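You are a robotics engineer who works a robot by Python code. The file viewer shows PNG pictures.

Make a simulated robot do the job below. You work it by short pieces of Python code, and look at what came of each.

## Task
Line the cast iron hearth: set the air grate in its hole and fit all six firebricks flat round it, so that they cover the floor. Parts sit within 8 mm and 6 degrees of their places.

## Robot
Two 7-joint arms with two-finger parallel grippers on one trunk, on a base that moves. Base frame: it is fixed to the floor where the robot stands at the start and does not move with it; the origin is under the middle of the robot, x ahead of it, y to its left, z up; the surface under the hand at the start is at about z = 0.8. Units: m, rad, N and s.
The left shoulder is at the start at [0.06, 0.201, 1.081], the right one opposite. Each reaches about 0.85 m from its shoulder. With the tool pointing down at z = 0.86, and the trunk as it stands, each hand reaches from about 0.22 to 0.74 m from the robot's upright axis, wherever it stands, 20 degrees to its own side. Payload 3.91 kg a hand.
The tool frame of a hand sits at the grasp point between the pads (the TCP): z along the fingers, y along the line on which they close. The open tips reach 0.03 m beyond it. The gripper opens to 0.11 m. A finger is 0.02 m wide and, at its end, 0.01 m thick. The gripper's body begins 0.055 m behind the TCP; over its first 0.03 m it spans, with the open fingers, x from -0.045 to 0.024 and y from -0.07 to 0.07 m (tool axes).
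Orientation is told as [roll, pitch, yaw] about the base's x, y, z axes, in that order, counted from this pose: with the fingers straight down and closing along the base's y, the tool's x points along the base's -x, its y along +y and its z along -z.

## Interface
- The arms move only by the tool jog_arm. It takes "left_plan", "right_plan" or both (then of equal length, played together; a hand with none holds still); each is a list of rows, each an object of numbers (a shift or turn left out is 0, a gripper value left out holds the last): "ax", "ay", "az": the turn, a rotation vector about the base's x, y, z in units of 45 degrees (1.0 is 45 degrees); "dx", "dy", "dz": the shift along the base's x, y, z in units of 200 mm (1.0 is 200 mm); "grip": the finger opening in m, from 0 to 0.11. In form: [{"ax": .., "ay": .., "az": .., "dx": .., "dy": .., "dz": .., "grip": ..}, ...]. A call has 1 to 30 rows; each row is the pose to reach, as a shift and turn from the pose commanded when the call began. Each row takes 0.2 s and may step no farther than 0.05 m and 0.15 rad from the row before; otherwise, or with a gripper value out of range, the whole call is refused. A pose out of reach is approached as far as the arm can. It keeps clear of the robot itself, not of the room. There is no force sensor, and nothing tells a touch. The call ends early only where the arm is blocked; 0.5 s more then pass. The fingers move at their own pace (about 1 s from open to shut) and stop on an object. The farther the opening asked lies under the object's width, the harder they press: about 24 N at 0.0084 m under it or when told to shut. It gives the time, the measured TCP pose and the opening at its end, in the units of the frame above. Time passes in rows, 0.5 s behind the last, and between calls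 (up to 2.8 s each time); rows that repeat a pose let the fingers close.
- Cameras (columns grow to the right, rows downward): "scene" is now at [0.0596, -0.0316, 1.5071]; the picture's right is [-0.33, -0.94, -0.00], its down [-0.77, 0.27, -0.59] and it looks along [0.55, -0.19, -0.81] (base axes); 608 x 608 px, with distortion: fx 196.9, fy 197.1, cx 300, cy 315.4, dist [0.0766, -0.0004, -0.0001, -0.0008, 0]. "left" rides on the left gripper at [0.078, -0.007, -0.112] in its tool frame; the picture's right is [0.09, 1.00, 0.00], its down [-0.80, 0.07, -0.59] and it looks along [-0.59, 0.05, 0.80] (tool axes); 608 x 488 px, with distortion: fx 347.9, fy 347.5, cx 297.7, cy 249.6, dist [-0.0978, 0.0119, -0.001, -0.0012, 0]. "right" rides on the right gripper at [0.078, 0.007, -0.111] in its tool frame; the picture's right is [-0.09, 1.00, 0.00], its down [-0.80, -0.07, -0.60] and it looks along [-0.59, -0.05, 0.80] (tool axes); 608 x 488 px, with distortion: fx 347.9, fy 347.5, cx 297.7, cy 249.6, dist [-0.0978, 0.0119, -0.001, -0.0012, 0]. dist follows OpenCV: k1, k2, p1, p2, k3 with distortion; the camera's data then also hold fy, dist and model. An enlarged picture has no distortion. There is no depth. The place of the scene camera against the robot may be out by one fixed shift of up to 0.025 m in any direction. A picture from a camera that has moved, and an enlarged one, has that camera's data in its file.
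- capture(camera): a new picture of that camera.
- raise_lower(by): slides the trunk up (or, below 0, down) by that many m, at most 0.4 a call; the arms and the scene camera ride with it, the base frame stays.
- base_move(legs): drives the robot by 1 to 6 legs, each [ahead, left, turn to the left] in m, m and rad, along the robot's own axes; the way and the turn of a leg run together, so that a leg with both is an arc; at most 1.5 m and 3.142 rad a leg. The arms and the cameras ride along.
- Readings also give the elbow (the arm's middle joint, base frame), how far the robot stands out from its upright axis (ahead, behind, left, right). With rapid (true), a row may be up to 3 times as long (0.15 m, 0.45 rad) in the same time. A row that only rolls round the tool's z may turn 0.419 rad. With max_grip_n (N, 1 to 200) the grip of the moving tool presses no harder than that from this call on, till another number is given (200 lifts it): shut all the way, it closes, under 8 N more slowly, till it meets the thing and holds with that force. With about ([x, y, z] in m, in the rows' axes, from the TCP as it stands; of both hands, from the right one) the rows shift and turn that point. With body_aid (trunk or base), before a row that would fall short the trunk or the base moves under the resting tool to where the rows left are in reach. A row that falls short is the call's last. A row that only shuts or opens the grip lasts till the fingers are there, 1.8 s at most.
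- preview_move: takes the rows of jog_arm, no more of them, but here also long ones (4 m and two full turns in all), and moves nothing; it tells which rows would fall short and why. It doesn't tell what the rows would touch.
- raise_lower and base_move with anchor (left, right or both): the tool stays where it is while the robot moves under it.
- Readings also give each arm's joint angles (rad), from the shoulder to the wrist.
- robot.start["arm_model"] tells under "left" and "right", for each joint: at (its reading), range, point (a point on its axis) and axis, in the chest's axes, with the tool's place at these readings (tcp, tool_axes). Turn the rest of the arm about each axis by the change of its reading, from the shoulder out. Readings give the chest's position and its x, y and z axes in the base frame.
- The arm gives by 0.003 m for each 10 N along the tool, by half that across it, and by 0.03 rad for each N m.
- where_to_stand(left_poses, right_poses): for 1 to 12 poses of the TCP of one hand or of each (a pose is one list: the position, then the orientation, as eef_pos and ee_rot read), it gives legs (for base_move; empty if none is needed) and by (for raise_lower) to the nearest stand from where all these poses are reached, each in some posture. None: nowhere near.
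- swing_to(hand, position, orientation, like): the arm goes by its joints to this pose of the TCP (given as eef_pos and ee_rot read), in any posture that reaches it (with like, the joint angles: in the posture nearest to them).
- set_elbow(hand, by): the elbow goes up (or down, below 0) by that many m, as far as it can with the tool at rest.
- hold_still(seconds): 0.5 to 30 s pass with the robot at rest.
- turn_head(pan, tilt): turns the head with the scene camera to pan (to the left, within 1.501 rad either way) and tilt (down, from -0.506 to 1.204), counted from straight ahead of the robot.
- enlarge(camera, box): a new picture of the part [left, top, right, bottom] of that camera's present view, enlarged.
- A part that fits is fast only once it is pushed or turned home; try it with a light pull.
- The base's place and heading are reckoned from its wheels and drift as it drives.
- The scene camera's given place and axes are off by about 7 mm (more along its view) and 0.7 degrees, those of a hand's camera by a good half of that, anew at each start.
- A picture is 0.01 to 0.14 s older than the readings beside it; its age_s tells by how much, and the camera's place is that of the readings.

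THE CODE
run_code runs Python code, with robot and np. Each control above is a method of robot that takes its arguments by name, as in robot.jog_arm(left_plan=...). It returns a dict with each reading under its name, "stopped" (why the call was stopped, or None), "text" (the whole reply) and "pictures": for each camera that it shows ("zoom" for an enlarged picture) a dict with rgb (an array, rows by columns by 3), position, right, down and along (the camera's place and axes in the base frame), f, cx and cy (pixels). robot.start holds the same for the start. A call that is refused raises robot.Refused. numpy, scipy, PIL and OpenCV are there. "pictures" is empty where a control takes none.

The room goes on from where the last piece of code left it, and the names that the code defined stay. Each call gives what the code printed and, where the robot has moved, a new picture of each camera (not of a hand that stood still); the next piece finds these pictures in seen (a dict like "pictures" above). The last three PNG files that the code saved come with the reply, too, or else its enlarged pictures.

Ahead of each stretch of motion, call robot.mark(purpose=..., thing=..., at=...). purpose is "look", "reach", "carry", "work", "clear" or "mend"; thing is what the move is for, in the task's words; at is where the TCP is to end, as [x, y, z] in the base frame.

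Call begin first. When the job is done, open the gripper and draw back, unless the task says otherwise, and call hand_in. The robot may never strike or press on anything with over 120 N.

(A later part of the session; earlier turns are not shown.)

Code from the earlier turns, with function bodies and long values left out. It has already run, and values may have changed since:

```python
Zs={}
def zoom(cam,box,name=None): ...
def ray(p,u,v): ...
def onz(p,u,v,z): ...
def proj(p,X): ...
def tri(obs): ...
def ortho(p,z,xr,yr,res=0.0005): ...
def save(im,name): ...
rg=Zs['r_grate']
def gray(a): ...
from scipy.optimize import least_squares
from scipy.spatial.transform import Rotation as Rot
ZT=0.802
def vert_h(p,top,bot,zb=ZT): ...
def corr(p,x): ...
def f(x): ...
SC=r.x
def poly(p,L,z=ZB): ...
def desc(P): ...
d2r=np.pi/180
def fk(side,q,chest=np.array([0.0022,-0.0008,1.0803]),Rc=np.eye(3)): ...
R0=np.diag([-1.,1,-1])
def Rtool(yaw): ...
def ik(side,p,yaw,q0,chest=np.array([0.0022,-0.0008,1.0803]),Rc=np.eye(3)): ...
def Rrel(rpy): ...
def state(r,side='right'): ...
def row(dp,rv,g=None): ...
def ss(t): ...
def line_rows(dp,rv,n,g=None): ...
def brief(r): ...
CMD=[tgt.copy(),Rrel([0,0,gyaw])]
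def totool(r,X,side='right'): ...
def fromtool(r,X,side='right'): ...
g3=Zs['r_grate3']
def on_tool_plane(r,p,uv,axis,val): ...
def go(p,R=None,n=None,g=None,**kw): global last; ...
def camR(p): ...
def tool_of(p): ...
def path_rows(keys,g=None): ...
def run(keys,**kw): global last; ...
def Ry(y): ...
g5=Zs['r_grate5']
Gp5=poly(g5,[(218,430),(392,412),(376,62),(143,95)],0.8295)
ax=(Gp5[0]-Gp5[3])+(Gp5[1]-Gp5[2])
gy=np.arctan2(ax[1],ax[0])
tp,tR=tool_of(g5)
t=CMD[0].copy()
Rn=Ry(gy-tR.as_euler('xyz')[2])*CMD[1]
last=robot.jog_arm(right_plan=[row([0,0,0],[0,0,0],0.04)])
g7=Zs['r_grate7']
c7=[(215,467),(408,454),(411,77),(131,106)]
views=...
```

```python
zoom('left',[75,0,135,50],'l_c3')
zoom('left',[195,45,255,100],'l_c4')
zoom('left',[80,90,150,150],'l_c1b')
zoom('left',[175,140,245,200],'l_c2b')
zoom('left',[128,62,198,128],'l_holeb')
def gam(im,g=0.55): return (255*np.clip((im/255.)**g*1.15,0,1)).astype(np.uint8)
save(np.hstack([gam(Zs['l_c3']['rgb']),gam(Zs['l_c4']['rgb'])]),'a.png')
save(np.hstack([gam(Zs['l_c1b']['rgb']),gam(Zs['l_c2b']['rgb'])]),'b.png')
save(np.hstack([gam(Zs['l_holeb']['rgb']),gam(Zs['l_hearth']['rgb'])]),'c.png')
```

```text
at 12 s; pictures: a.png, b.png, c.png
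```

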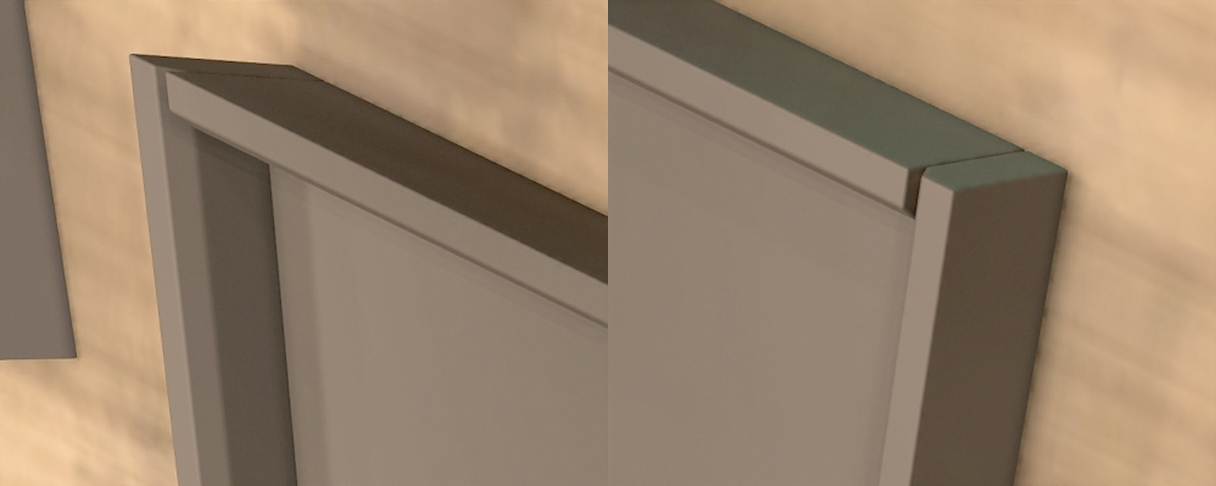

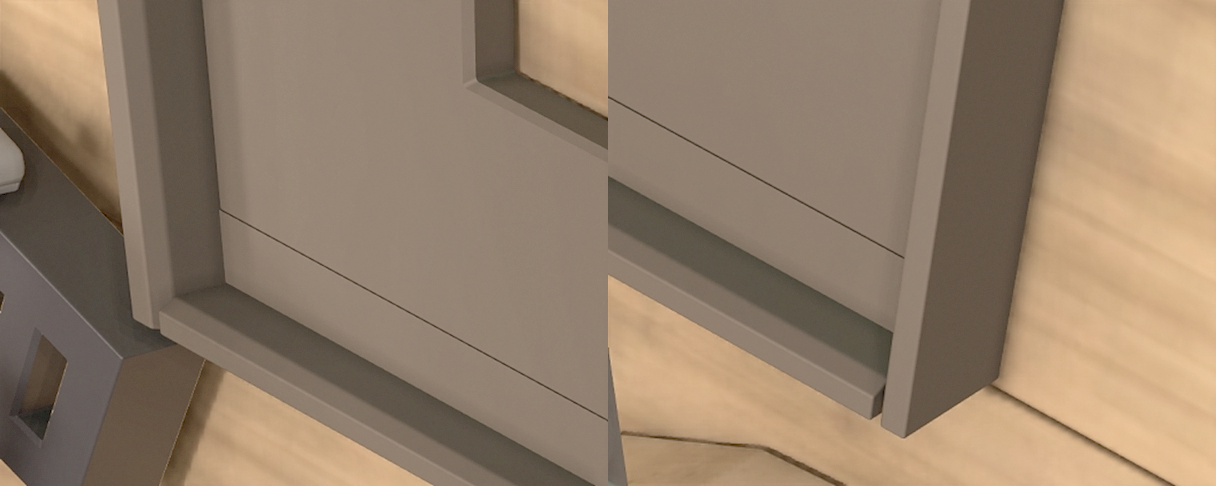

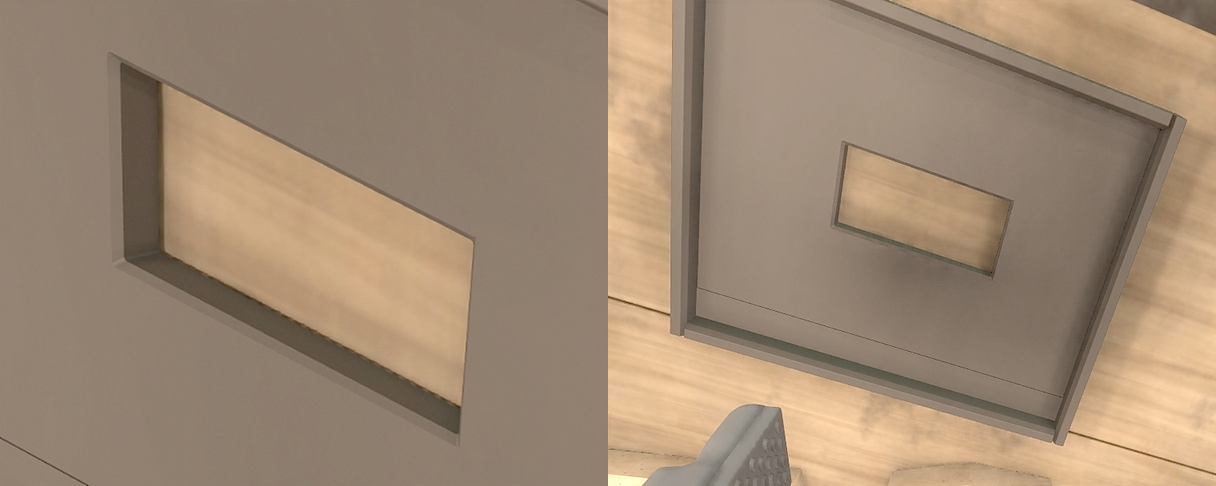

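```python
names=['x','y','psi','a','b','t','zw','zf','cw','cd','hx','hy','ha','hb','hc','hd']
init=dict(x=0.4435,y=-0.0216,psi=-12.34*d2r,a=0.1,b=0.0762,t=0.006,zw=0.8314,zf=0.814,cw=0.002,cd=0.004,hx=-0.007,hy=0.003,ha=0.039,hb=0.017,hc=0.002,hd=0.002)
def tray_pt(m,kind,sx,sy):
    a,b,t=m['a'],m['b'],m['t']
    return np.array(dict(ot=[sx*(b+t),sy*(a+t),m['zw']],ob=[sx*(b+t),sy*(a+t),ZT],fl=[sx*b,sy*a,m['zf']],cb=[sx*b,sy*a,m['zw']-m['cd']],
      ti=[sx*(b+t),sy*(a+m['cw']),m['zw']],ct=[sx*(b+m['cw']),sy*(a+m['cw']),m['zw']],
      ht=[m['hx']+sx*(m['hb']+m['hc']),m['hy']+sy*(m['ha']+m['hc']),m['zf']],hm=[m['hx']+sx*m['hb'],m['hy']+sy*m['ha'],m['zf']-m['hd']],hb=[m['hx']+sx*m['hb'],m['hy']+sy*m['ha'],ZT])[kind])
def t2w(m,P):
    P=np.atleast_2d(P);c,s=np.cos(m['psi']),np.sin(m['psi'])
    return np.stack([m['x']+c*P[:,0]-s*P[:,1],m['y']+s*P[:,0]+c*P[:,1]]+([P[:,2]] if P.shape[1]>2 else []),1)
def w2t(m,P):
    P=np.atleast_2d(P);c,s=np.cos(m['psi']),np.sin(m['psi']);x=P[:,0]-m['x'];y=P[:,1]-m['y']
    return np.stack([c*x+s*y,-s*x+c*y]+([P[:,2]] if P.shape[1]>2 else []),1)
OB=[(0,'l_c3',[('ot',-1,-1,131,54),('ob',-1,-1,292,65),('fl',-1,-1,269,165),('cb',-1,-1,193,127),('ti',-1,-1,155,67)]),
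(0,'l_c4',[('ot',-1,1,345,190),('ob',-1,1,459,172),('ti',-1,1,313,176)]),
(0,'l_c1b',[('ot',1,-1,134,319),('fl',1,-1,226,283),('cb',1,-1,175,296),('ti',1,-1,152,328)]),
(0,'l_c2b',[('ot',1,1,296,438),('ob',1,1,391,377),('ti',1,1,274,427)]),
(0,'l_holeb',[('ht',-1,-1,108,51),('ht',1,-1,112,264),('ht',1,1,460,445),('ht',-1,1,476,238),('hm',-1,-1,121,63),('hm',1,-1,124,260),('hm',1,1,458,433),('hb',1,-1,164,251)]),
(1,'l_hearth',[('ot',1,1,455,445),('ot',1,-1,62,334),('ot',-1,1,578,119),('fl',1,1,448,421),('fl',1,-1,88,316),('fl',-1,1,554,130),('ht',1,1,385,278),('ht',1,-1,223,226),('ht',-1,-1,234,141),('ht',-1,1,405,200)]),
(2,'s_tray',[('ot',1,1,90,144),('ot',1,-1,495,106),('ot',-1,-1,531,417),('ot',-1,1,67,466),('ob',-1,1,82,483),('ob',-1,-1,531,434),('fl',1,1,108,169),('fl',1,-1,483,133),('ht',1,1,211,271),('ht',1,-1,376,255),('ht',-1,-1,380,328),('ht',-1,1,211,345)])]
def fT(x):
    m=dict(zip(names,x[:16]));res=[]
    for v,im,L in OB:
        p=corr(Zs[im],x[16+6*v:22+6*v])
        for k,sx,sy,u,w in L: res+=list(proj(p,t2w(m,tray_pt(m,k,sx,sy)))[0]-[u,w])
    pri=np.concatenate([x[16:19]/0.002,x[19:22]/0.005,x[22:25]/0.002,x[25:28]/0.005,(x[28:31]-SC[:3])/0.01,(x[31:34]-SC[3:])/0.01])
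    return np.concatenate([res,pri])
r=least_squares(fT,np.concatenate([[init[k] for k in names],np.zeros(12),SC]),x_scale=0.001,loss='soft_l1')
TM=dict(zip(names,r.x[:16]));print({k:round(v*1000,1) for k,v in TM.items()},np.degrees(TM['psi']));print(r.x[16:].reshape(3,6).round(4));print(np.abs(r.fun).round(1))
LC=r.x[16:22];SC2=r.x[28:34]
```

```text
{'x': np.float64(444.2), 'y': np.float64(-18.5), 'psi': np.float64(-222.7), 'a': np.float64(100.1), 'b': np.float64(76.6), 't': np.float64(6.8), 'zw': np.float64(829.1), 'zf': np.float64(813.3), 'cw': np.float64(2.1), 'cd': np.float64(3.6), 'hx': np.float64(-7.5), 'hy': np.float64(3.0), 'ha': np.float64(40.0), 'hb': np.float64(18.0), 'hc': np.float64(1.5), 'hd': np.float64(1.2)} -12.758312361782199
[[ 0.0003 -0.0009 -0.0005  0.003  -0.0009  0.0015]
 [-0.0002  0.001   0.0013  0.0061  0.0007 -0.0014]
 [ 0.0055  0.0075 -0.0172  0.0049  0.0097  0.0079]]
[ 0.8  0.9  0.4  1.9  2.7 32.3  0.8  1.9  0.3  0.3  0.   0.3  0.1  1.8
  1.7  0.3  0.2  0.7  0.7  1.1  1.6  0.1  0.5  0.5  0.1  0.5  1.2  1.7
  0.5  1.1  0.5  0.4  1.5  0.1  0.3  1.   0.3  0.2  0.6  0.2  0.4  1.8
  0.   0.4  0.1  1.3  0.4  1.   0.3  0.3  0.9  0.2  0.8  0.7  0.3  0.7
  0.9  2.7  0.3  2.5  0.7  1.5  0.2  0.8  1.2  0.6  0.9  0.   0.7  0.2
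  0.4  0.5  0.2  0.   0.5  0.3  0.6  0.4  0.2  0.8  0.2  0.2  1.3  0.3
  0.2  0.1  0.2  0.2  0.5  0.5  0.2  0.5  0.2  0.6  0.2  0.3  0.1  0.5
  0.7  1.2  0.1  0.3  0.3  0.2  0.1  0.6  0.3  0.1]
at 12 s; pictures: none, as the robot has not moved
```

```python
OB[0]=(0,'l_c3',[('ot',-1,-1,131,54),('ob',-1,-1,292,65),('ti',-1,-1,155,67)])
r=least_squares(fT,r.x,x_scale=0.001,loss='soft_l1')
TM=dict(zip(names,r.x[:16]));print({k:float(round(v*1000,1)) for k,v in TM.items()},np.degrees(TM['psi']))
LC=r.x[16:22];SC2=r.x[28:34]
# right camera's view of the hole (earlier picture) for a cross-check
print('hole by left',t2w(TM,[[TM['hx'],TM['hy']]]))
Gin=poly(g7,c7,0.8315);tp,tR=tool_of(g7)
ax=(Gin[0]-Gin[3])+(Gin[1]-Gin[2]);gy=np.arctan2(ax[1],ax[0]);ty=tR.as_euler('xyz')[2]
print('grate-tool',Gin.mean(0)-tp[:2],gy-ty,tp-CMD[0],tR.as_euler('xyz')-CMD[1].as_euler('xyz'))
def carry_keys(p1,R1,zc,g=None,turn=None,vmax=0.035,wmax=0.14,n_up=3,n_dn=3,g_from=None):
    """lift to zc, travel, sink to p1: one flowing path"""
    p0=CMD[0].copy();Ra=CMD[1];p1=np.array(p1,float)
    e0=Ra.as_euler('xyz');e1=R1.as_euler('xyz')
    if turn is None: turn=(e1[2]-e0[2]+np.pi)%(2*np.pi)-np.pi
    T0=Ry(-e0[2])*Ra;T1=Ry(-e1[2])*R1
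    D=np.linalg.norm((p1-p0)[:2])
    def prof(t,a=0.3):
        t=np.clip(t,0,1);v=1/(1-a)
        return np.where(t<a,v*t*t/(2*a),np.where(t>1-a,1-v*(1-t)**2/(2*a),v*(t-a/2)))
    nm=int(np.ceil(max(4,D/0.7/vmax,abs(turn)/0.7/wmax)))
    o_up=max(n_up-1,0);o_dn=max(n_dn-1,0);N=o_up+nm+o_dn;keys=[]
    for i in range(1,N+1):
        s=float(prof((i-o_up)/nm));p=p0+(p1-p0)*s
        p[2]=p0[2]+(zc-p0[2])*ss(i/(n_up+1))+(p1[2]-zc)*ss((i-(N-n_dn-1))/(n_dn+1))
        Tt=Rot.from_rotvec((T1*T0.inv()).as_rotvec()*s)*T0
        gg=g if (g_from is None or i>n_up) else g_from
        keys.append((p,Ry(e0[2]+turn*s)*Tt,gg))
    return keys
def run(keys,**kw):
    """rows are turns from the start pose: unwrap them so that they grow smoothly"""
    global last
    rows=path_rows(keys)
    last=robot.jog_arm(right_plan=rows,**kw)
    CMD[0]=np.array(keys[-1][0],float);CMD[1]=keys[-1][1]
    brief(last);return last
H=t2w(TM,[[TM['hx'],TM['hy']]])[0]
turn=TM['psi']+np.pi/2-gy
off=Ry(turn).apply([*(Gin.mean(0)-tp[:2]),0])[:2]
t=np.array([*(H-off),0.868])
keys=carry_keys(t,Ry(turn)*CMD[1],0.897)
for k in keys:print(k[0].round(3),np.degrees(k[1].as_euler('xyz')[2]).round(1))
print(robot.preview_move(right_plan=path_rows(keys))['text'])
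```

```text
{'x': 444.4, 'y': -18.4, 'psi': -222.7, 'a': 100.2, 'b': 76.8, 't': 6.6, 'zw': 829.1, 'zf': 813.4, 'cw': 1.9, 'cd': 4.1, 'hx': -7.5, 'hy': 3.1, 'ha': 40.0, 'hb': 18.0, 'hc': 1.5, 'hd': 1.3} -12.759545380822551
hole by left [[ 0.43773249 -0.01378199]]
grate-tool [-0.0005087  -0.00021676] 0.00570617808539764 [-0.00192346  0.00113994  0.00261422] [-0.00133975 -0.00233396  0.00441275]
[ 0.505 -0.203  0.856] 52.6
[ 0.505 -0.203  0.872] 52.6
[ 0.503 -0.198  0.889] 53.3
[ 0.497 -0.181  0.897] 55.4
[ 0.488 -0.154  0.897] 58.9
[ 0.477 -0.123  0.897] 62.7
[ 0.466 -0.093  0.897] 66.5
[ 0.456 -0.063  0.897] 70.3
[ 0.446 -0.036  0.897] 73.8
[ 0.44  -0.019  0.892] 76.0
[ 0.438 -0.013  0.883] 76.7
[ 0.438 -0.013  0.873] 76.7
[ 0.438 -0.013  0.868] 76.7
every row is in reach
at 12 s; pictures: scene
```

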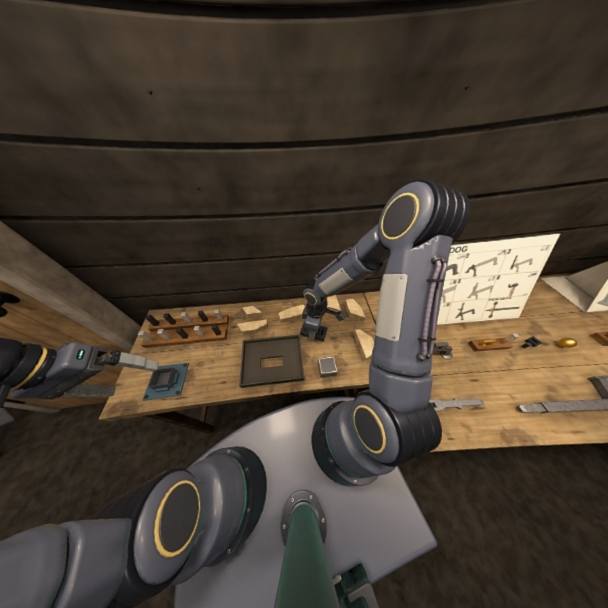

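```python
robot.mark(purpose='carry',thing='air grate',at=[float(t[0]),float(t[1]),0.853])
run(keys)
def tiles(cam,boxes):
    return [robot.enlarge(camera=cam,box=list(b))['pictures']['zoom'] for b in boxes]
RB=[(x,y,x+220,y+176) for y in(0,150) for x in(0,194,388)]
VR=tiles('right',RB)
VL=tiles('left',[(75,0,185,100),(150,15,260,115),(75,70,185,165),(145,100,255,200)])
save(gam(np.vstack([np.hstack([p['rgb'] for p in VR[:3]]),np.hstack([p['rgb'] for p in VR[3:]])])),'a.png')
save(gam(np.vstack([np.hstack([p['rgb'] for p in VL[:2]]),np.hstack([p['rgb'] for p in VL[2:]])])),'b.png')
```

```text
{'stopped': None, 'time_s': 14.4, 'right_eef_pos': [0.4363, -0.0137, 0.867], 'right_ee_rot': [0.002, 0.002, 1.338], 'right_finger_gap': 0.0546, 'right_joint angles': [-0.394, 0.843, 0.162, 2.005, -0.773, 0.63, -0.115], 'right_elbow': [0.3725, -0.1879, 1.3268], 'chest position': [0.0816, 0.0017, 1.0828]}
at 14 s; pictures: scene, right, a.png, b.png
```

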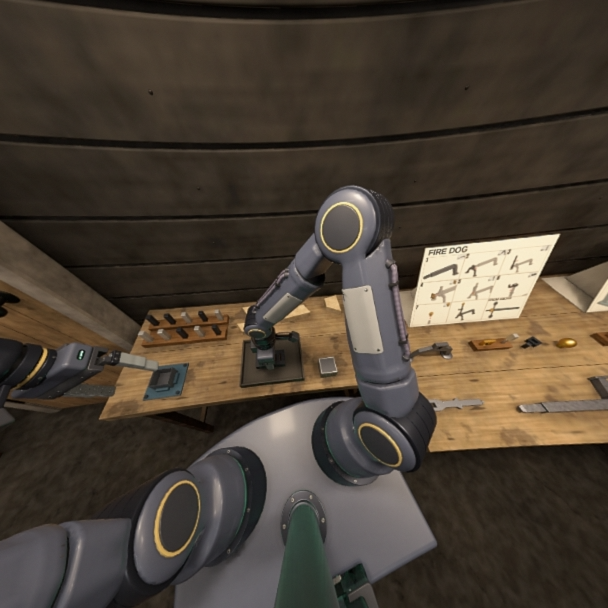

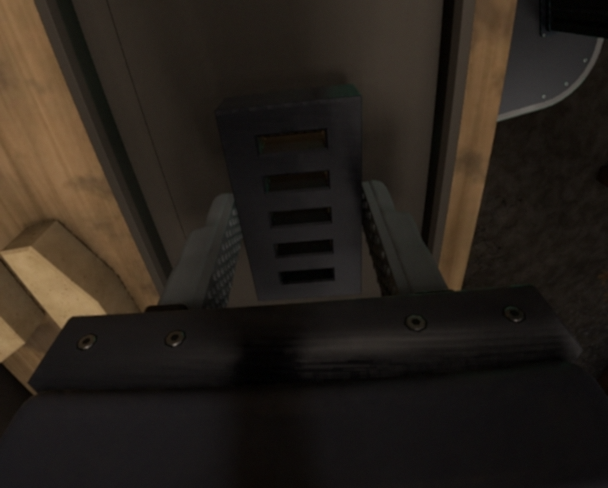

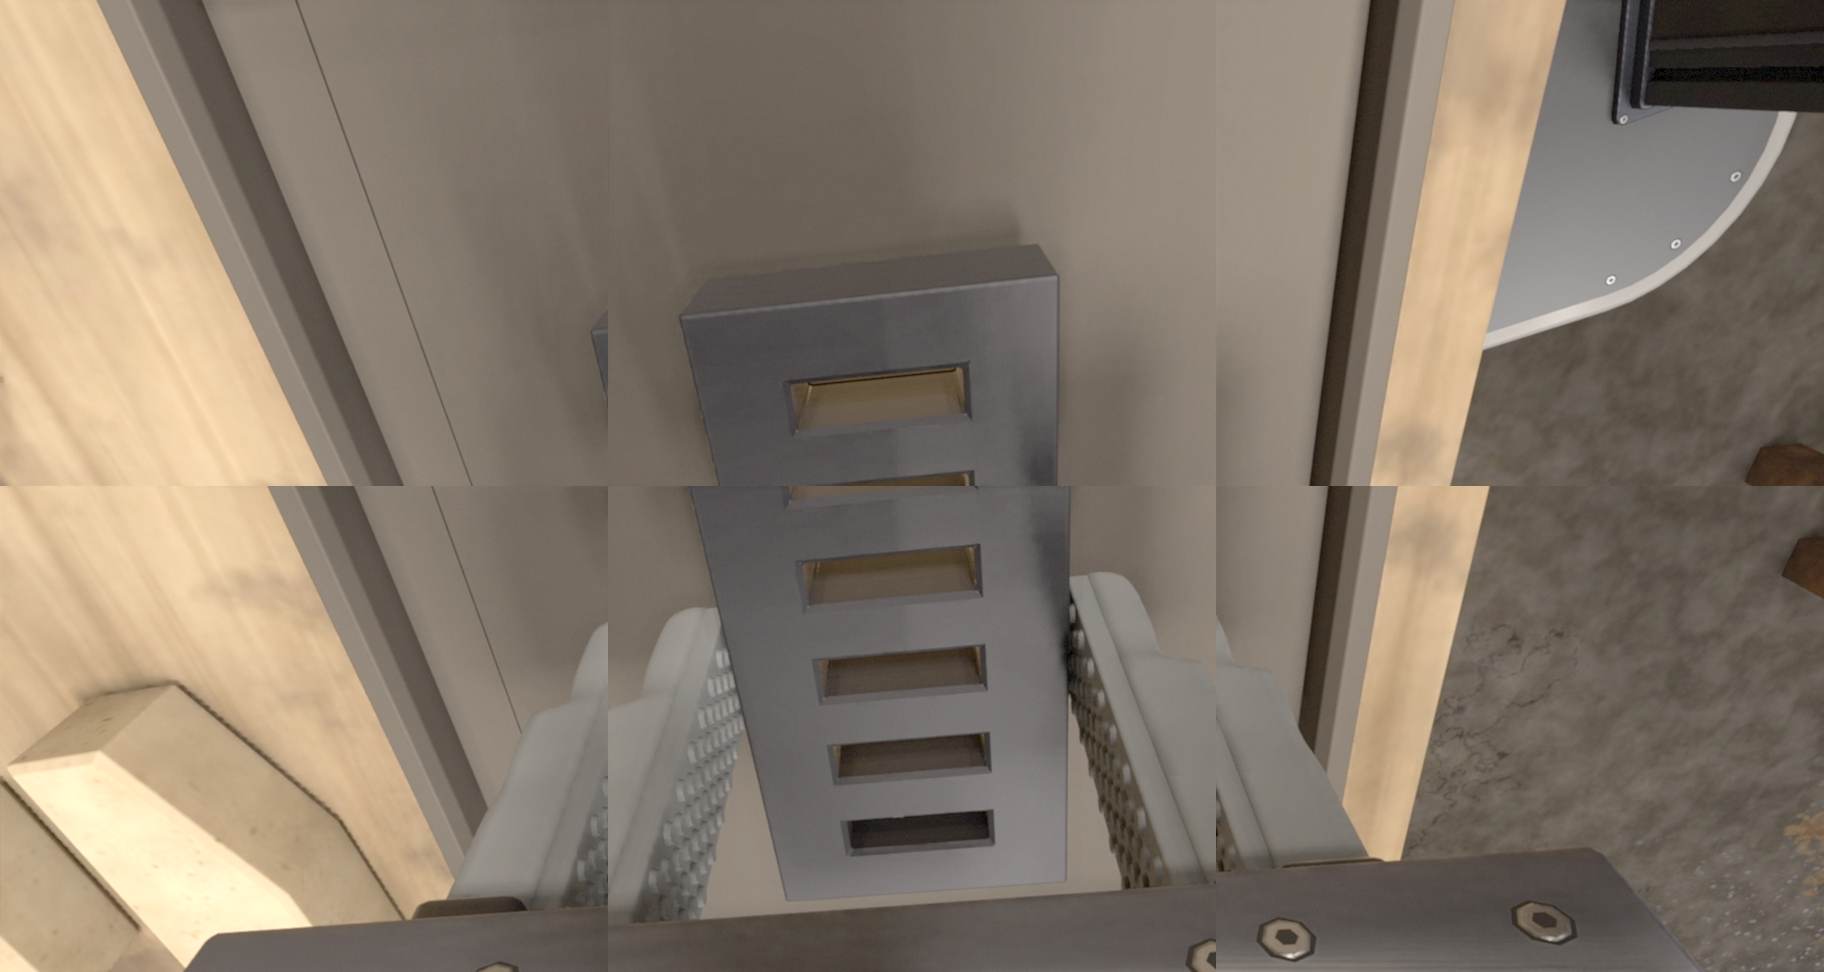

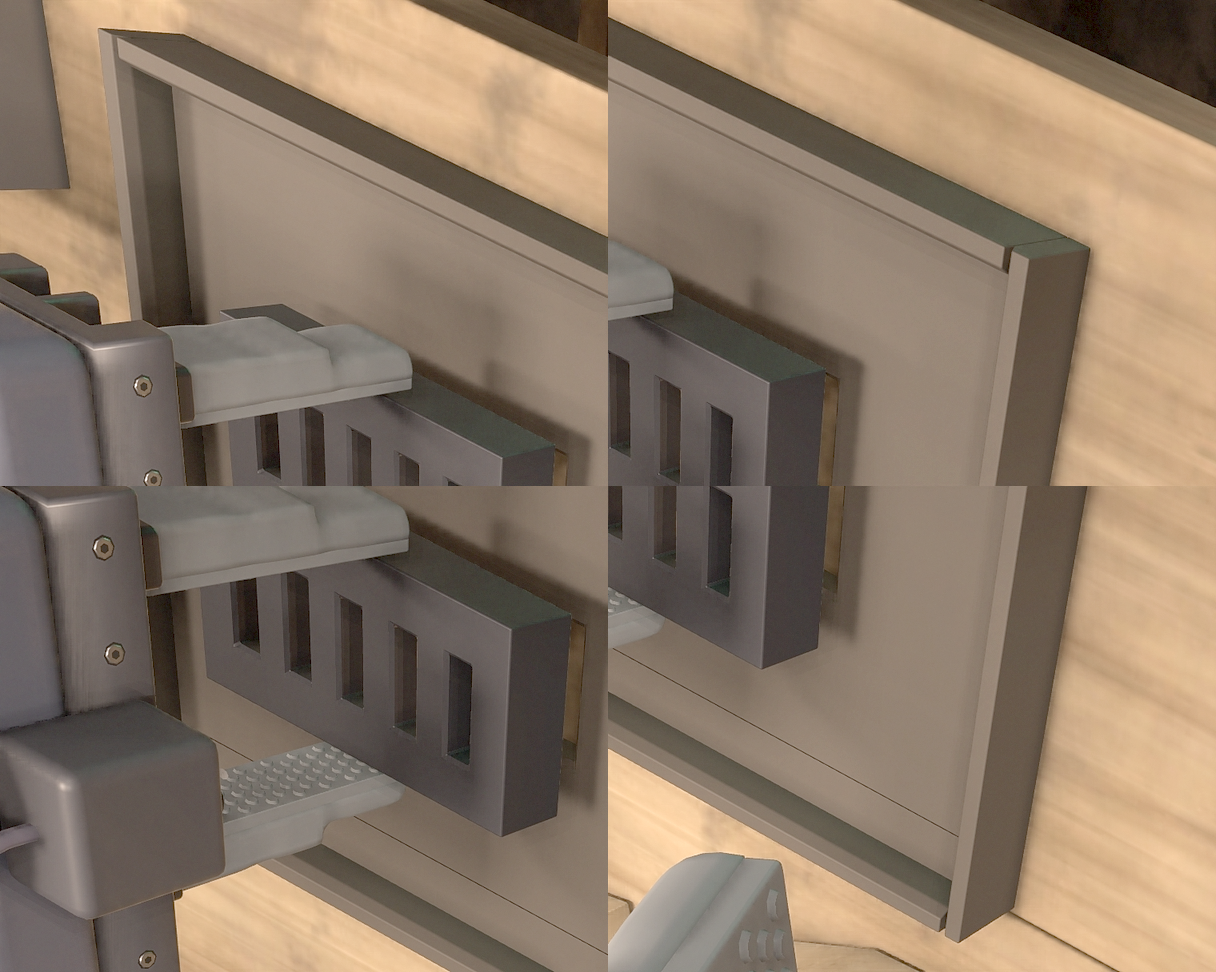

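```python
src_code = r'''
import numpy as np, cv2
from scipy.spatial import ConvexHull
from scipy.spatial.transform import Rotation as Rot
from scipy.optimize import least_squares
def inset(P,c):
    n=len(P);out=[]
    for i in range(n):
        a=P[i]-P[i-1];b=P[(i+1)%n]-P[i];a=a/np.linalg.norm(a);b=b/np.linalg.norm(b)
        na=np.array([-a[1],a[0]]);nb=np.array([-b[1],b[0]])
        out.append(P[i]+c*(na+nb)/(1+na@nb))
    return np.array(out)
def z3(P,z): return np.c_[P,np.full(len(P),z)]
def hull(V): return np.unique(ConvexHull(V).equations.round(7),axis=0)
def box(x0,x1,y0,y1,z0,z1): return np.array([[x,y,z] for x in(x0,x1) for y in(y0,y1) for z in(z0,z1)])
def prism_edges(P,H,c=0,cz=0):
    """edges (p0,p1,n1,n2,tag) of a ccw prism, bottom at 0, top at H, top chamfer c wide, cz deep"""
    E=[];n=len(P);up=np.array([0,0,1.]);Q=inset(P,c) if c else P
    ns=[]
    for i in range(n):
        d=P[(i+1)%n]-P[i];d=d/np.linalg.norm(d);ns.append(np.array([d[1],-d[0],0]))
    for i in range(n):
        j=(i+1)%n
        E.append((np.r_[P[i],0],np.r_[P[j],0],ns[i],-up,'bot'))
        E.append((np.r_[P[i],0],np.r_[P[i],H-cz],ns[i],ns[i-1],'vert'))
        if c:
            nc=ns[i]*cz+up*c;nc/=np.linalg.norm(nc)
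            E.append((np.r_[P[i],H-cz],np.r_[P[j],H-cz],ns[i],nc,'mid'))
            E.append((np.r_[Q[i],H],np.r_[Q[j],H],up,nc,'top'))
        else: E.append((np.r_[P[i],H],np.r_[P[j],H],ns[i],up,'mid'))
    V=np.vstack([z3(P,0),z3(P,H-cz),z3(Q,H)])
    return E,[V]
def xf(pose,X): return Rot.from_euler('xyz',pose[3:]).apply(X)+pose[:3]
def occluded(C,X,planes,eps=0.0006):
    D=X-C;L=np.linalg.norm(D,axis=1);occ=np.zeros(len(X),bool)
    for eq in planes:
        num=-(eq[:,:3]@C+eq[:,3]);den=D@eq[:,:3].T
        with np.errstate(divide='ignore',invalid='ignore'): t=num/den
        t0=np.where(den<0,t,-np.inf).max(1);t1=np.where(den>0,t,np.inf).min(1)
        t0=np.maximum(t0,0);t1=np.minimum(t1,1)
        occ|=(t1-t0)*L>eps
    return occ
def gripper_boxes(gap,m=0.002):
    h=gap/2
    return [box(-0.01-m,0.01+m,h-m,h+0.012+m,0.005,0.03+m),box(-0.01-m,0.01+m,-h-0.012-m,-h+m,0.005,0.03+m),
            box(-0.011-m,0.011+m,h-m,h+0.018+m,-0.06,0.012),box(-0.011-m,0.011+m,-h-0.018-m,-h+m,-0.06,0.012)],\
           [box(-0.047,0.027,-0.075,0.075,-0.13,-0.05),box(-0.055,0.055,-0.055,0.055,-0.35,-0.1),box(0.04,0.112,-0.024,0.034,-0.15,-0.085)]
def grad(p):
    if '_g' not in p:
        a=np.log(p['rgb'].astype(np.float32)+12);a=cv2.GaussianBlur(a,(0,0),1.1)
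        p['_g']=(cv2.Sobel(a,cv2.CV_32F,1,0,ksize=3)/8,cv2.Sobel(a,cv2.CV_32F,0,1,ksize=3)/8)
    return p['_g']
def gsample(p,uv,n):
    gx,gy=grad(p);u=uv[...,0].astype(np.float32);v=uv[...,1].astype(np.float32)
    sh=u.shape;u=u.reshape(sh[0],-1);v=v.reshape(sh[0],-1)
    a=cv2.remap(gx,u,v,cv2.INTER_LINEAR).reshape(*sh,3);b=cv2.remap(gy,u,v,cv2.INTER_LINEAR).reshape(*sh,3)
    nn=n.reshape(n.shape[0],*([1]*(len(sh)-1)),2)
    return a*nn[...,0:1]+b*nn[...,1:2]
'''
open('fitlib.py','w').write(src_code);exec(src_code)
def tray_obj(m):
    a,b,t,zw,zf,cw,cd=[m[k] for k in('a','b','t','zw','zf','cw','cd')]
    E=[];V=[];up=np.array([0,0,1.])
    for n,d,e in[(np.array([1.,0,0]),b,a),(np.array([-1.,0,0]),b,a),(np.array([0,1.,0]),a,b),(np.array([0,-1.,0]),a,b)]:
        tt=np.cross(up,n);f=lambda r,s,z:n*r+tt*s+up*z
        nc=-n*cd+up*cw;nc/=np.linalg.norm(nc)
        E+=[(f(d+t,-e,zw),f(d+t,e,zw),n,up,'mid'),(f(d+t,-e,ZT),f(d+t,e,ZT),n,-up,'bot'),(f(d,-e,zf),f(d,e,zf),-n,-n,'floor'),(f(d,-e,zw-cd),f(d,e,zw-cd),-n,nc,'mid')]
        V.append(np.array([f(r,s,z) for s in(-e-t,e+t) for r,z in[(d,ZT),(d+t,ZT),(d+t,zw),(d+cw,zw),(d,zw-cd)]]))
    return dict(E=E,V=V,pose=np.array([m['x'],m['y'],0,0,0,m['psi']]))
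def samples(pics,cx,objs,extra,step=0.003,skip=('top',)):
    out=[];planes=[hull(xf(o['pose'],V)) for o in objs.values() for V in o['V']]
    for ip,p0 in enumerate(pics):
        p=corr(p0,cx);C=p['position'];Hh,Ww=p['rgb'].shape[:2]
        for name,o in objs.items():
            if o.get('blind'):continue
            R=Rot.from_euler('xyz',o['pose'][3:]);XL=[];TL=[];ID=[]
            for ie,(a,b,n1,n2,tag) in enumerate(o['E']):
                if tag in o.get('skip',skip):continue
                L=np.linalg.norm(b-a);k=int((L-0.004)/step)+1
                if k<1:continue
                s=(0.002+(L-0.004)*(np.arange(k)+.5)/k)/L;X=a+np.outer(s,b-a);Xw=xf(o['pose'],X)
                vd=C-Xw;vd/=np.linalg.norm(vd,axis=1)[:,None];c1=vd@R.apply(n1);c2=vd@R.apply(n2)
                ok=np.maximum(c1,c2)>0.05
                if tag in('bot','floor'):ok=c1>0.12
                if tag=='mid':ok&=(np.abs(c1)>0.06)
                XL.append(X[ok]);TL.append(np.tile((b-a)/L,(ok.sum(),1)));ID.append(np.full(ok.sum(),ie))
            X=np.vstack(XL);T=np.vstack(TL);ID=np.concatenate(ID)
            if not len(X):continue
            Xw=xf(o['pose'],X);uv=proj(p,Xw)
            ok=(uv[:,0]>8)&(uv[:,0]<Ww-8)&(uv[:,1]>8)&(uv[:,1]<Hh-8)&((Xw-C)@p['along']>0.02)
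            ok&=~occluded(C,Xw,planes+extra)
            if ok.sum():out.append(dict(ip=ip,obj=name,X=X[ok],T=T[ok],id=ID[ok]))
    return out
def measure(p0,cx,pose,s,w):
    p=corr(p0,cx);uv=proj(p,xf(pose,s['X']));t=proj(p,xf(pose,s['X']+s['T']*0.0005))-uv;t/=np.linalg.norm(t,axis=1)[:,None];n=np.c_[-t[:,1],t[:,0]]
    os=np.arange(-w-1,w+1.01,0.5);ts=np.arange(-4,4.1,2)
    g=gsample(p0,uv[:,None,None,:]+os[None,:,None,None]*n[:,None,None,:]+ts[None,None,:,None]*t[:,None,None,:],n).mean(2)
    g=np.linalg.norm(g,axis=2);gw=g*np.exp(-0.5*(os/(w*0.9))**2)
    pk=(g[:,1:-1]>=g[:,:-2])&(g[:,1:-1]>=g[:,2:]);gw=np.where(pk,gw[:,1:-1],0);i=gw.argmax(1)+1;k=np.arange(len(g))
    a,b,c=g[k,i-1],g[k,i],g[k,i+1];off=os[i]+0.5*0.5*(a-c)/np.minimum(a-2*b+c,-1e-9)
    ok=(gw.max(1)>0)&(b>0.018)
    s.update(uv=uv+off[:,None]*n,n=n,w=np.where(ok,np.minimum(b/0.05,1)**.5,0),mm=np.linalg.norm(xf(pose,s['X'])-p['position'],axis=1)/p['f']*1000)
def hand_planes(view,gap,own):
    tp,tR=tool_of(corr(view['pics'][0],view['x']));Rm=tR.as_matrix()@R0;f,b=gripper_boxes(gap)
    return [hull(V@Rm.T+tp) for V in f+(b[:1] if own else b)]
def left_planes(view):
    p=corr(view['pics'][0],view['x']);pp,R=state(last,'left');Rm=R.as_matrix()@R0;f,b=gripper_boxes(0.11,0.005)
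    return [hull(V@Rm.T+pp) for V in f+b[:1]]
def fit(views,objs,free,gap,ws=(2.0,1.2,0.7,0.45),verbose=True):
    """views: dict name->dict(pics,x,x0,sig); free: name->(pose0,sig6); ws in mm"""
    vn=list(views);fn=list(free)
    for w in ws:
        S={}
        for v in vn:
            V=views[v];ex=[]
            if 'R' in views: ex=hand_planes(views['R'],gap,v=='R')
            if v=='L':ex=ex+left_planes(V)
            S[v]=samples(V['pics'],V['x'],objs,ex)
            for s in S[v]:
                p=V['pics'][s['ip']];mmpx=np.linalg.norm(xf(objs[s['obj']]['pose'],s['X']).mean(0)-p['position'])/p['f']*1000
                measure(p,V['x'],objs[s['obj']]['pose'],s,max(2,round(w/mmpx)))
        def res(x,det=False):
            out=[];D={}
            for iv,v in enumerate(vn):
                cx=x[6*iv:6*iv+6];pc={}
                for s in S[v]:
                    if s['ip'] not in pc:pc[s['ip']]=corr(views[v]['pics'][s['ip']],cx)
                    pose=x[6*(len(vn)+fn.index(s['obj'])):][:6] if s['obj'] in fn else objs[s['obj']]['pose']
                    e=((proj(pc[s['ip']],xf(pose,s['X']))-s['uv'])*s['n']).sum(1)*s['mm'];s['e']=e
                    e=e/0.2;out.append(np.sign(e)*np.sqrt(np.log1p(e*e))*s['w']*0.6)
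                out.append((cx-views[v]['x0'])/views[v]['sig'])
            for i,k in enumerate(fn):out.append((x[6*(len(vn)+i):][:6]-free[k][0])/free[k][1])
            return np.concatenate(out)
        x=np.concatenate([views[v]['x'] for v in vn]+[objs[k]['pose'] for k in fn])
        r=least_squares(res,x,x_scale=np.tile([.001]*3+[.005]*3,len(x)//6),max_nfev=15,diff_step=None);res(r.x)
        for iv,v in enumerate(vn):views[v]['x']=r.x[6*iv:6*iv+6]
        for i,k in enumerate(fn):objs[k]['pose']=r.x[6*(len(vn)+i):][:6]
    if verbose:
        for v in vn:
            txt=v+' corr '+str((views[v]['x']*1000).round(1))
            for k in objs:
                e=[s['e'][s['w']>0] for s in S[v] if s['obj']==k];nn=sum(len(s['e']) for s in S[v] if s['obj']==k)
                if e and len(np.concatenate(e)):e=np.concatenate(e);txt+=' | %s %d/%d med %.2f'%(k,len(e),nn,np.median(np.abs(e)))
            print(txt)
    return S
def coarse(views,v,objs,name,gap,what,rng=0.005,st=0.0005,dims=(0,1)):
    V=views[v];ex=hand_planes(views['R'],gap,v=='R') if 'R' in views else []
    if v=='L':ex=ex+left_planes(V)
    S=[s for s in samples(V['pics'],V['x'],objs,ex,0.004) if s['obj'] in name];G=np.arange(-rng,rng+1e-9,st)
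    D=np.zeros((len(G)**2,3));D[:,dims[0]]=np.repeat(G,len(G));D[:,dims[1]]=np.tile(G,len(G));sc=np.zeros(len(D))
    for s in S:
        p=corr(V['pics'][s['ip']],V['x']);pose=objs[s['obj']]['pose'];Xw=xf(pose,s['X']);uv=proj(p,Xw);t=proj(p,xf(pose,s['X']+s['T']*0.0005))-uv;t/=np.linalg.norm(t,axis=1)[:,None];n=np.c_[-t[:,1],t[:,0]]
        U=proj(p,(Xw[:,None,:]+D[None]).reshape(-1,3)).reshape(len(Xw),len(D),2)
        g=np.max([np.linalg.norm(gsample(V['pics'][s['ip']],U+o*n[:,None,:],n),axis=2) for o in(-1.5,0,1.5)],0)
        sc+=np.sqrt(np.minimum(g,0.15)).sum(0)
    sc*=1-0.03*(np.linalg.norm(D,axis=1)/rng)**2
    d=D[sc.argmax()]
    if what=='cam':V['x']=V['x'].copy();V['x'][:3]-=d
    else:
        for k in name:objs[k]['pose']=objs[k]['pose']+np.r_[d,0,0,0]
    return d
def overlay(views,v,objs,S,ncol,name,g=0.6):
    ims=[]
    for ip,p0 in enumerate(views[v]['pics']):
        im=gam(p0['rgb'],g).copy();p=corr(p0,views[v]['x'])
        for s in S[v]:
            if s['ip']!=ip:continue
            for (u,w_),ww,e in zip(proj(p,xf(objs[s['obj']]['pose'],s['X'])),s['w'],s['e']):
                col=(0,200,0) if(ww>0 and abs(e)<0.3) else((255,0,0) if ww>0 else(0,0,255))
                cv2.circle(im,(int(u*8),int(w_*8)),12,col,-1,cv2.LINE_AA,3)
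        ims.append(im)
    save(np.vstack([np.hstack(ims[i:i+ncol]) for i in range(0,len(ims),ncol)]),name)
def rect(hx,hy):return np.array([[hx,-hy],[hx,hy],[-hx,hy],[-hx,-hy]])
def mk(P,H,c,cz,pose):
    E,V=prism_edges(P,H,c,cz);return dict(E=E,V=V,pose=np.array(pose,float),P=P,H=H)
GH=0.022
tp,tR=tool_of(VR[0])
objs=dict(tray=tray_obj(TM),G=mk(rect(0.0269,0.0487),GH,0,0,[tp[0],tp[1],tp[2]-0.0195-GH,0,0,TM['psi']]))
SIG_R=np.array([.003,.003,.002,.006,.006,.012]);SIG_L=np.array([.002,.002,.002,.004,.004,.004])
views=dict(R=dict(pics=VR,x=np.zeros(6),x0=np.zeros(6),sig=SIG_R),L=dict(pics=VL,x=LC.copy(),x0=LC.copy(),sig=SIG_L))
import time;t0=time.time()
gap=last['right_finger_gap']
print(coarse(views,'L',objs,['tray'],gap,'cam',0.004),coarse(views,'R',objs,['tray'],gap,'cam',0.005))
print(coarse(views,'L',objs,['G'],gap,'obj',0.005))
S=fit(views,objs,dict(G=(objs['G']['pose'].copy(),np.array([.005,.005,.005,.02,.02,.03]))),gap)
print(time.time()-t0)
def intray(pose):return np.r_[w2t(TM,pose[:2])[0]*1000,pose[2]*1000,np.degrees([pose[3],pose[4],(pose[5]-TM['psi']+np.pi)%(2*np.pi)-np.pi])].round(2)
print(intray(objs['G']['pose']))
overlay(views,'R',objs,S,3,'a.png');overlay(views,'L',objs,S,2,'b.png')
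```

```text
[-0.0005  0.      0.    ] [-0.0005  0.001   0.    ]
[ 0.002  -0.0025  0.    ]
R corr [ 1.8 -1.5  1.  -2.8  9.5 -8.1] | tray 273/273 med 0.07 | G 91/91 med 0.10
L corr [-0.4 -1.5 -1.7  2.5 -3.2  2.7] | tray 565/565 med 0.06 | G 223/223 med 0.11
2.3227434158325195
[-8.2300e+00  1.7100e+00  8.2772e+02 -9.6000e-01 -5.0000e-02 -6.1000e-01]
at 14 s; pictures: a.png, b.png
```

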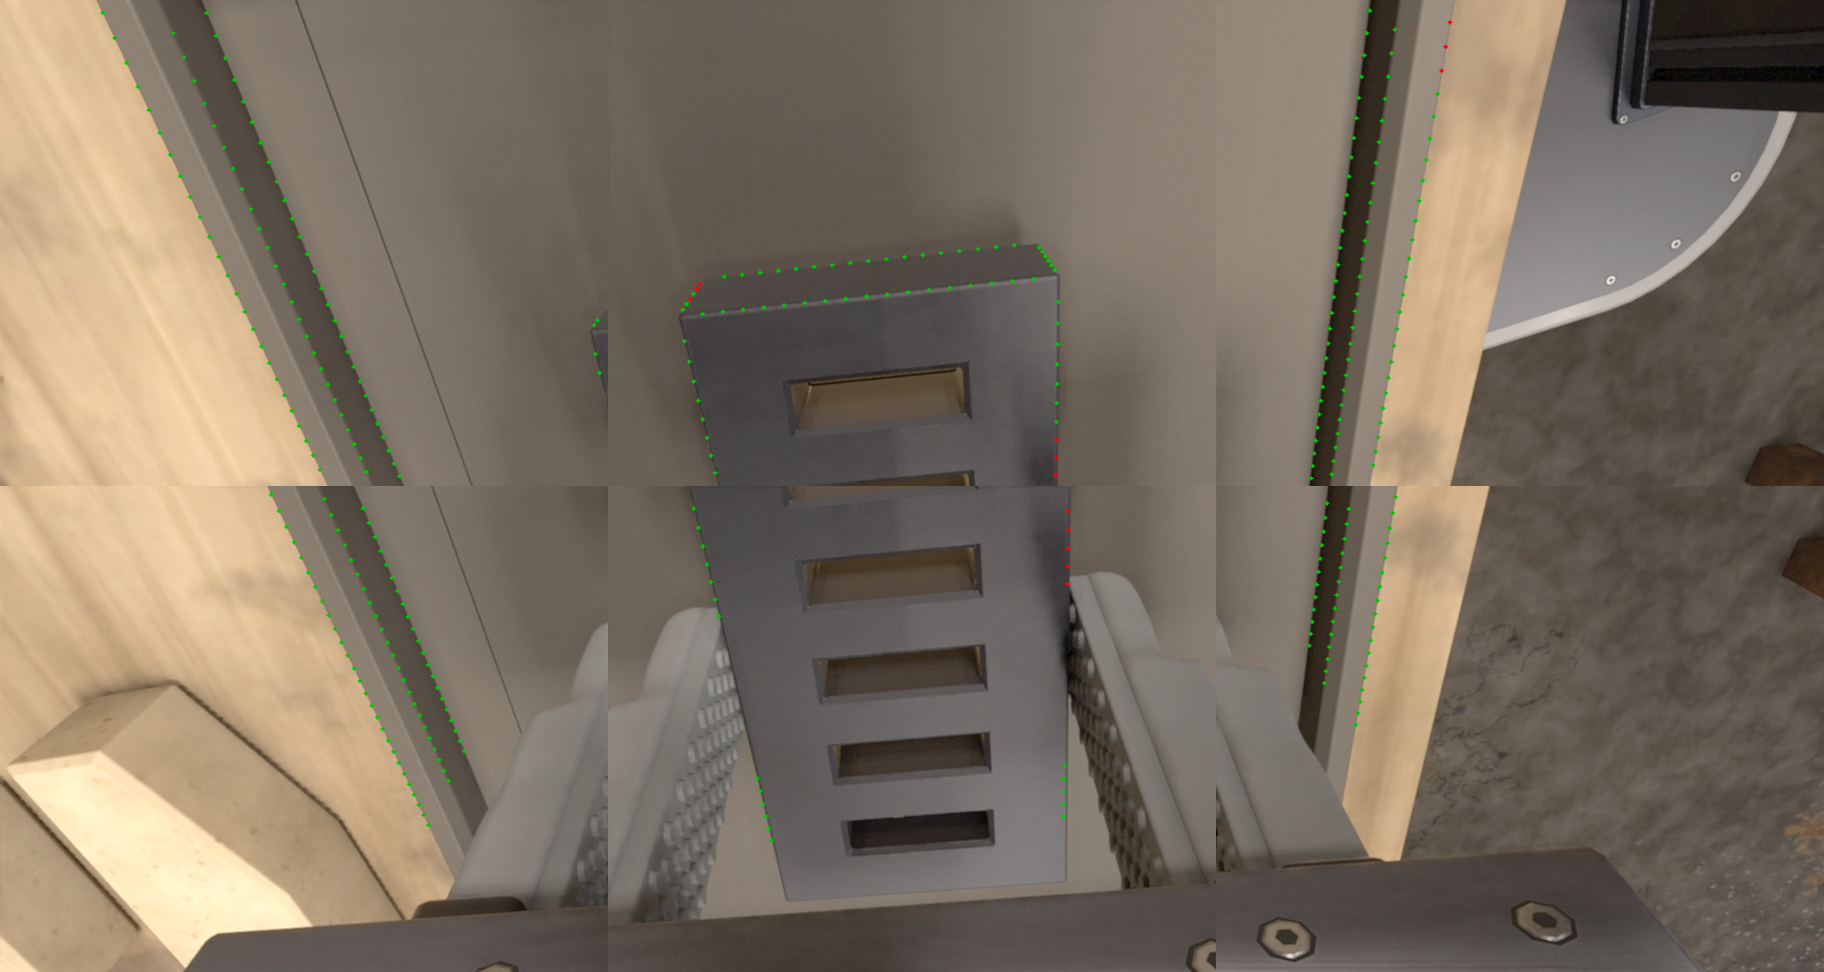

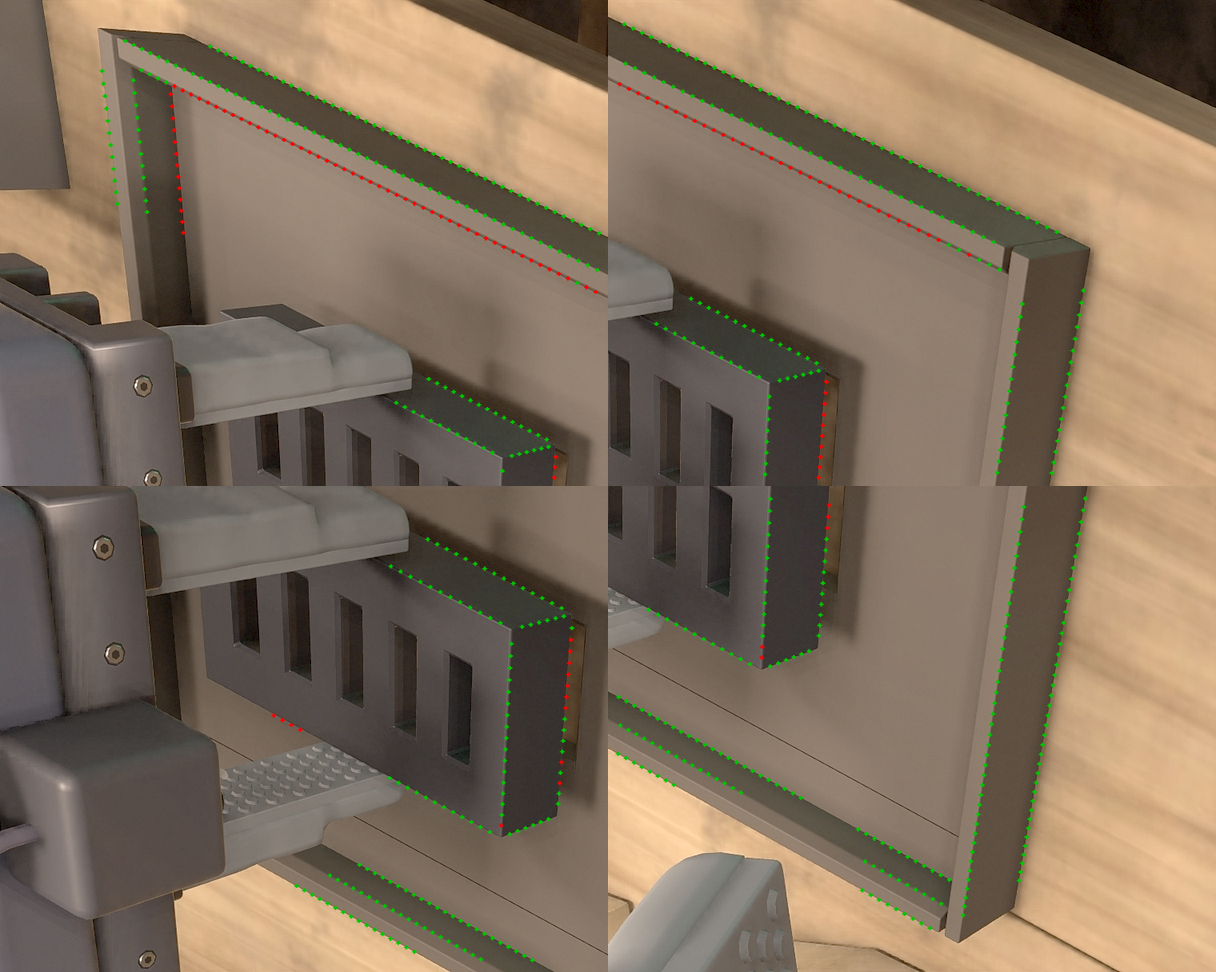

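```python
np.set_printoptions(suppress=True,linewidth=150)
tp,tR=tool_of(corr(VR[0],views['R']['x']));print(tp,tR.as_euler('xyz'),CMD[0])
po=objs['G']['pose']
dxy=H-po[:2];dR=Rot.from_euler('xyz',[0.008,0,TM['psi']-po[5]])
t=CMD[0]+np.r_[dxy,TM['zf']-po[2]-0.0007];Rn=dR*CMD[1]
keys=[]
for i,(s,sz) in enumerate([(0.7,0.08),(1,0.3),(1,0.55),(1,0.8),(1,0.95),(1,1)]):
    keys.append((CMD[0]+(t-CMD[0])*[s,s,sz],Rot.from_rotvec(dR.as_rotvec()*s)*CMD[1],None))
robot.mark(purpose='carry',thing='air grate',at=t.tolist())
run(keys)
LB=[(75,0,185,100),(150,15,260,115),(75,70,185,165),(145,100,255,200)]
def look():
    global views
    VR=tiles('right',RB);VL=tiles('left',LB)
    views=dict(R=dict(pics=VR,x=np.zeros(6),x0=np.zeros(6),sig=SIG_R),L=dict(pics=VL,x=LC.copy(),x0=LC.copy(),sig=SIG_L))
    return views
look();gap=last['right_finger_gap']
objs['G']['pose']=np.r_[H,TM['zf'],0,0,TM['psi']]
print(coarse(views,'L',objs,['tray'],gap,'cam',0.004),coarse(views,'R',objs,['tray'],gap,'cam',0.005))
S=fit(views,objs,dict(G=(objs['G']['pose'].copy(),np.array([.005,.005,.005,.02,.02,.03]))),gap)
print(intray(objs['G']['pose']))
overlay(views,'L',objs,S,2,'b.png')
```

```text
[ 0.43708621 -0.01402323  0.86959362] [0.01235105 0.00679531 1.33594892] [ 0.4381083  -0.01337637  0.868     ]
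{'stopped': None, 'time_s': 16.0, 'right_eef_pos': [0.4374, -0.0119, 0.8594], 'right_ee_rot': [-0.002, -0.01, 1.347], 'right_finger_gap': 0.0543, 'right_joint angles': [-0.396, 0.871, 0.147, 2.004, -0.798, 0.592, -0.11], 'right_elbow': [0.3764, -0.1819, 1.3203], 'chest position': [0.0809, 0.0021, 1.0809]}
[ 0.0015 -0.0025  0.    ] [-0.001 -0.     0.   ]
R corr [ 1.4  1.6  0.2 -1.4  1.1 -4.7] | tray 271/271 med 0.06 | G 61/93 med 0.11
L corr [-1.2 -1.  -2.5  5.  -5.   0.2] | tray 537/537 med 0.06 | G 88/208 med 0.19
[ -8.22   3.66 815.77   0.46  -0.11   0.57]
at 16 s; pictures: scene, right, b.png
```

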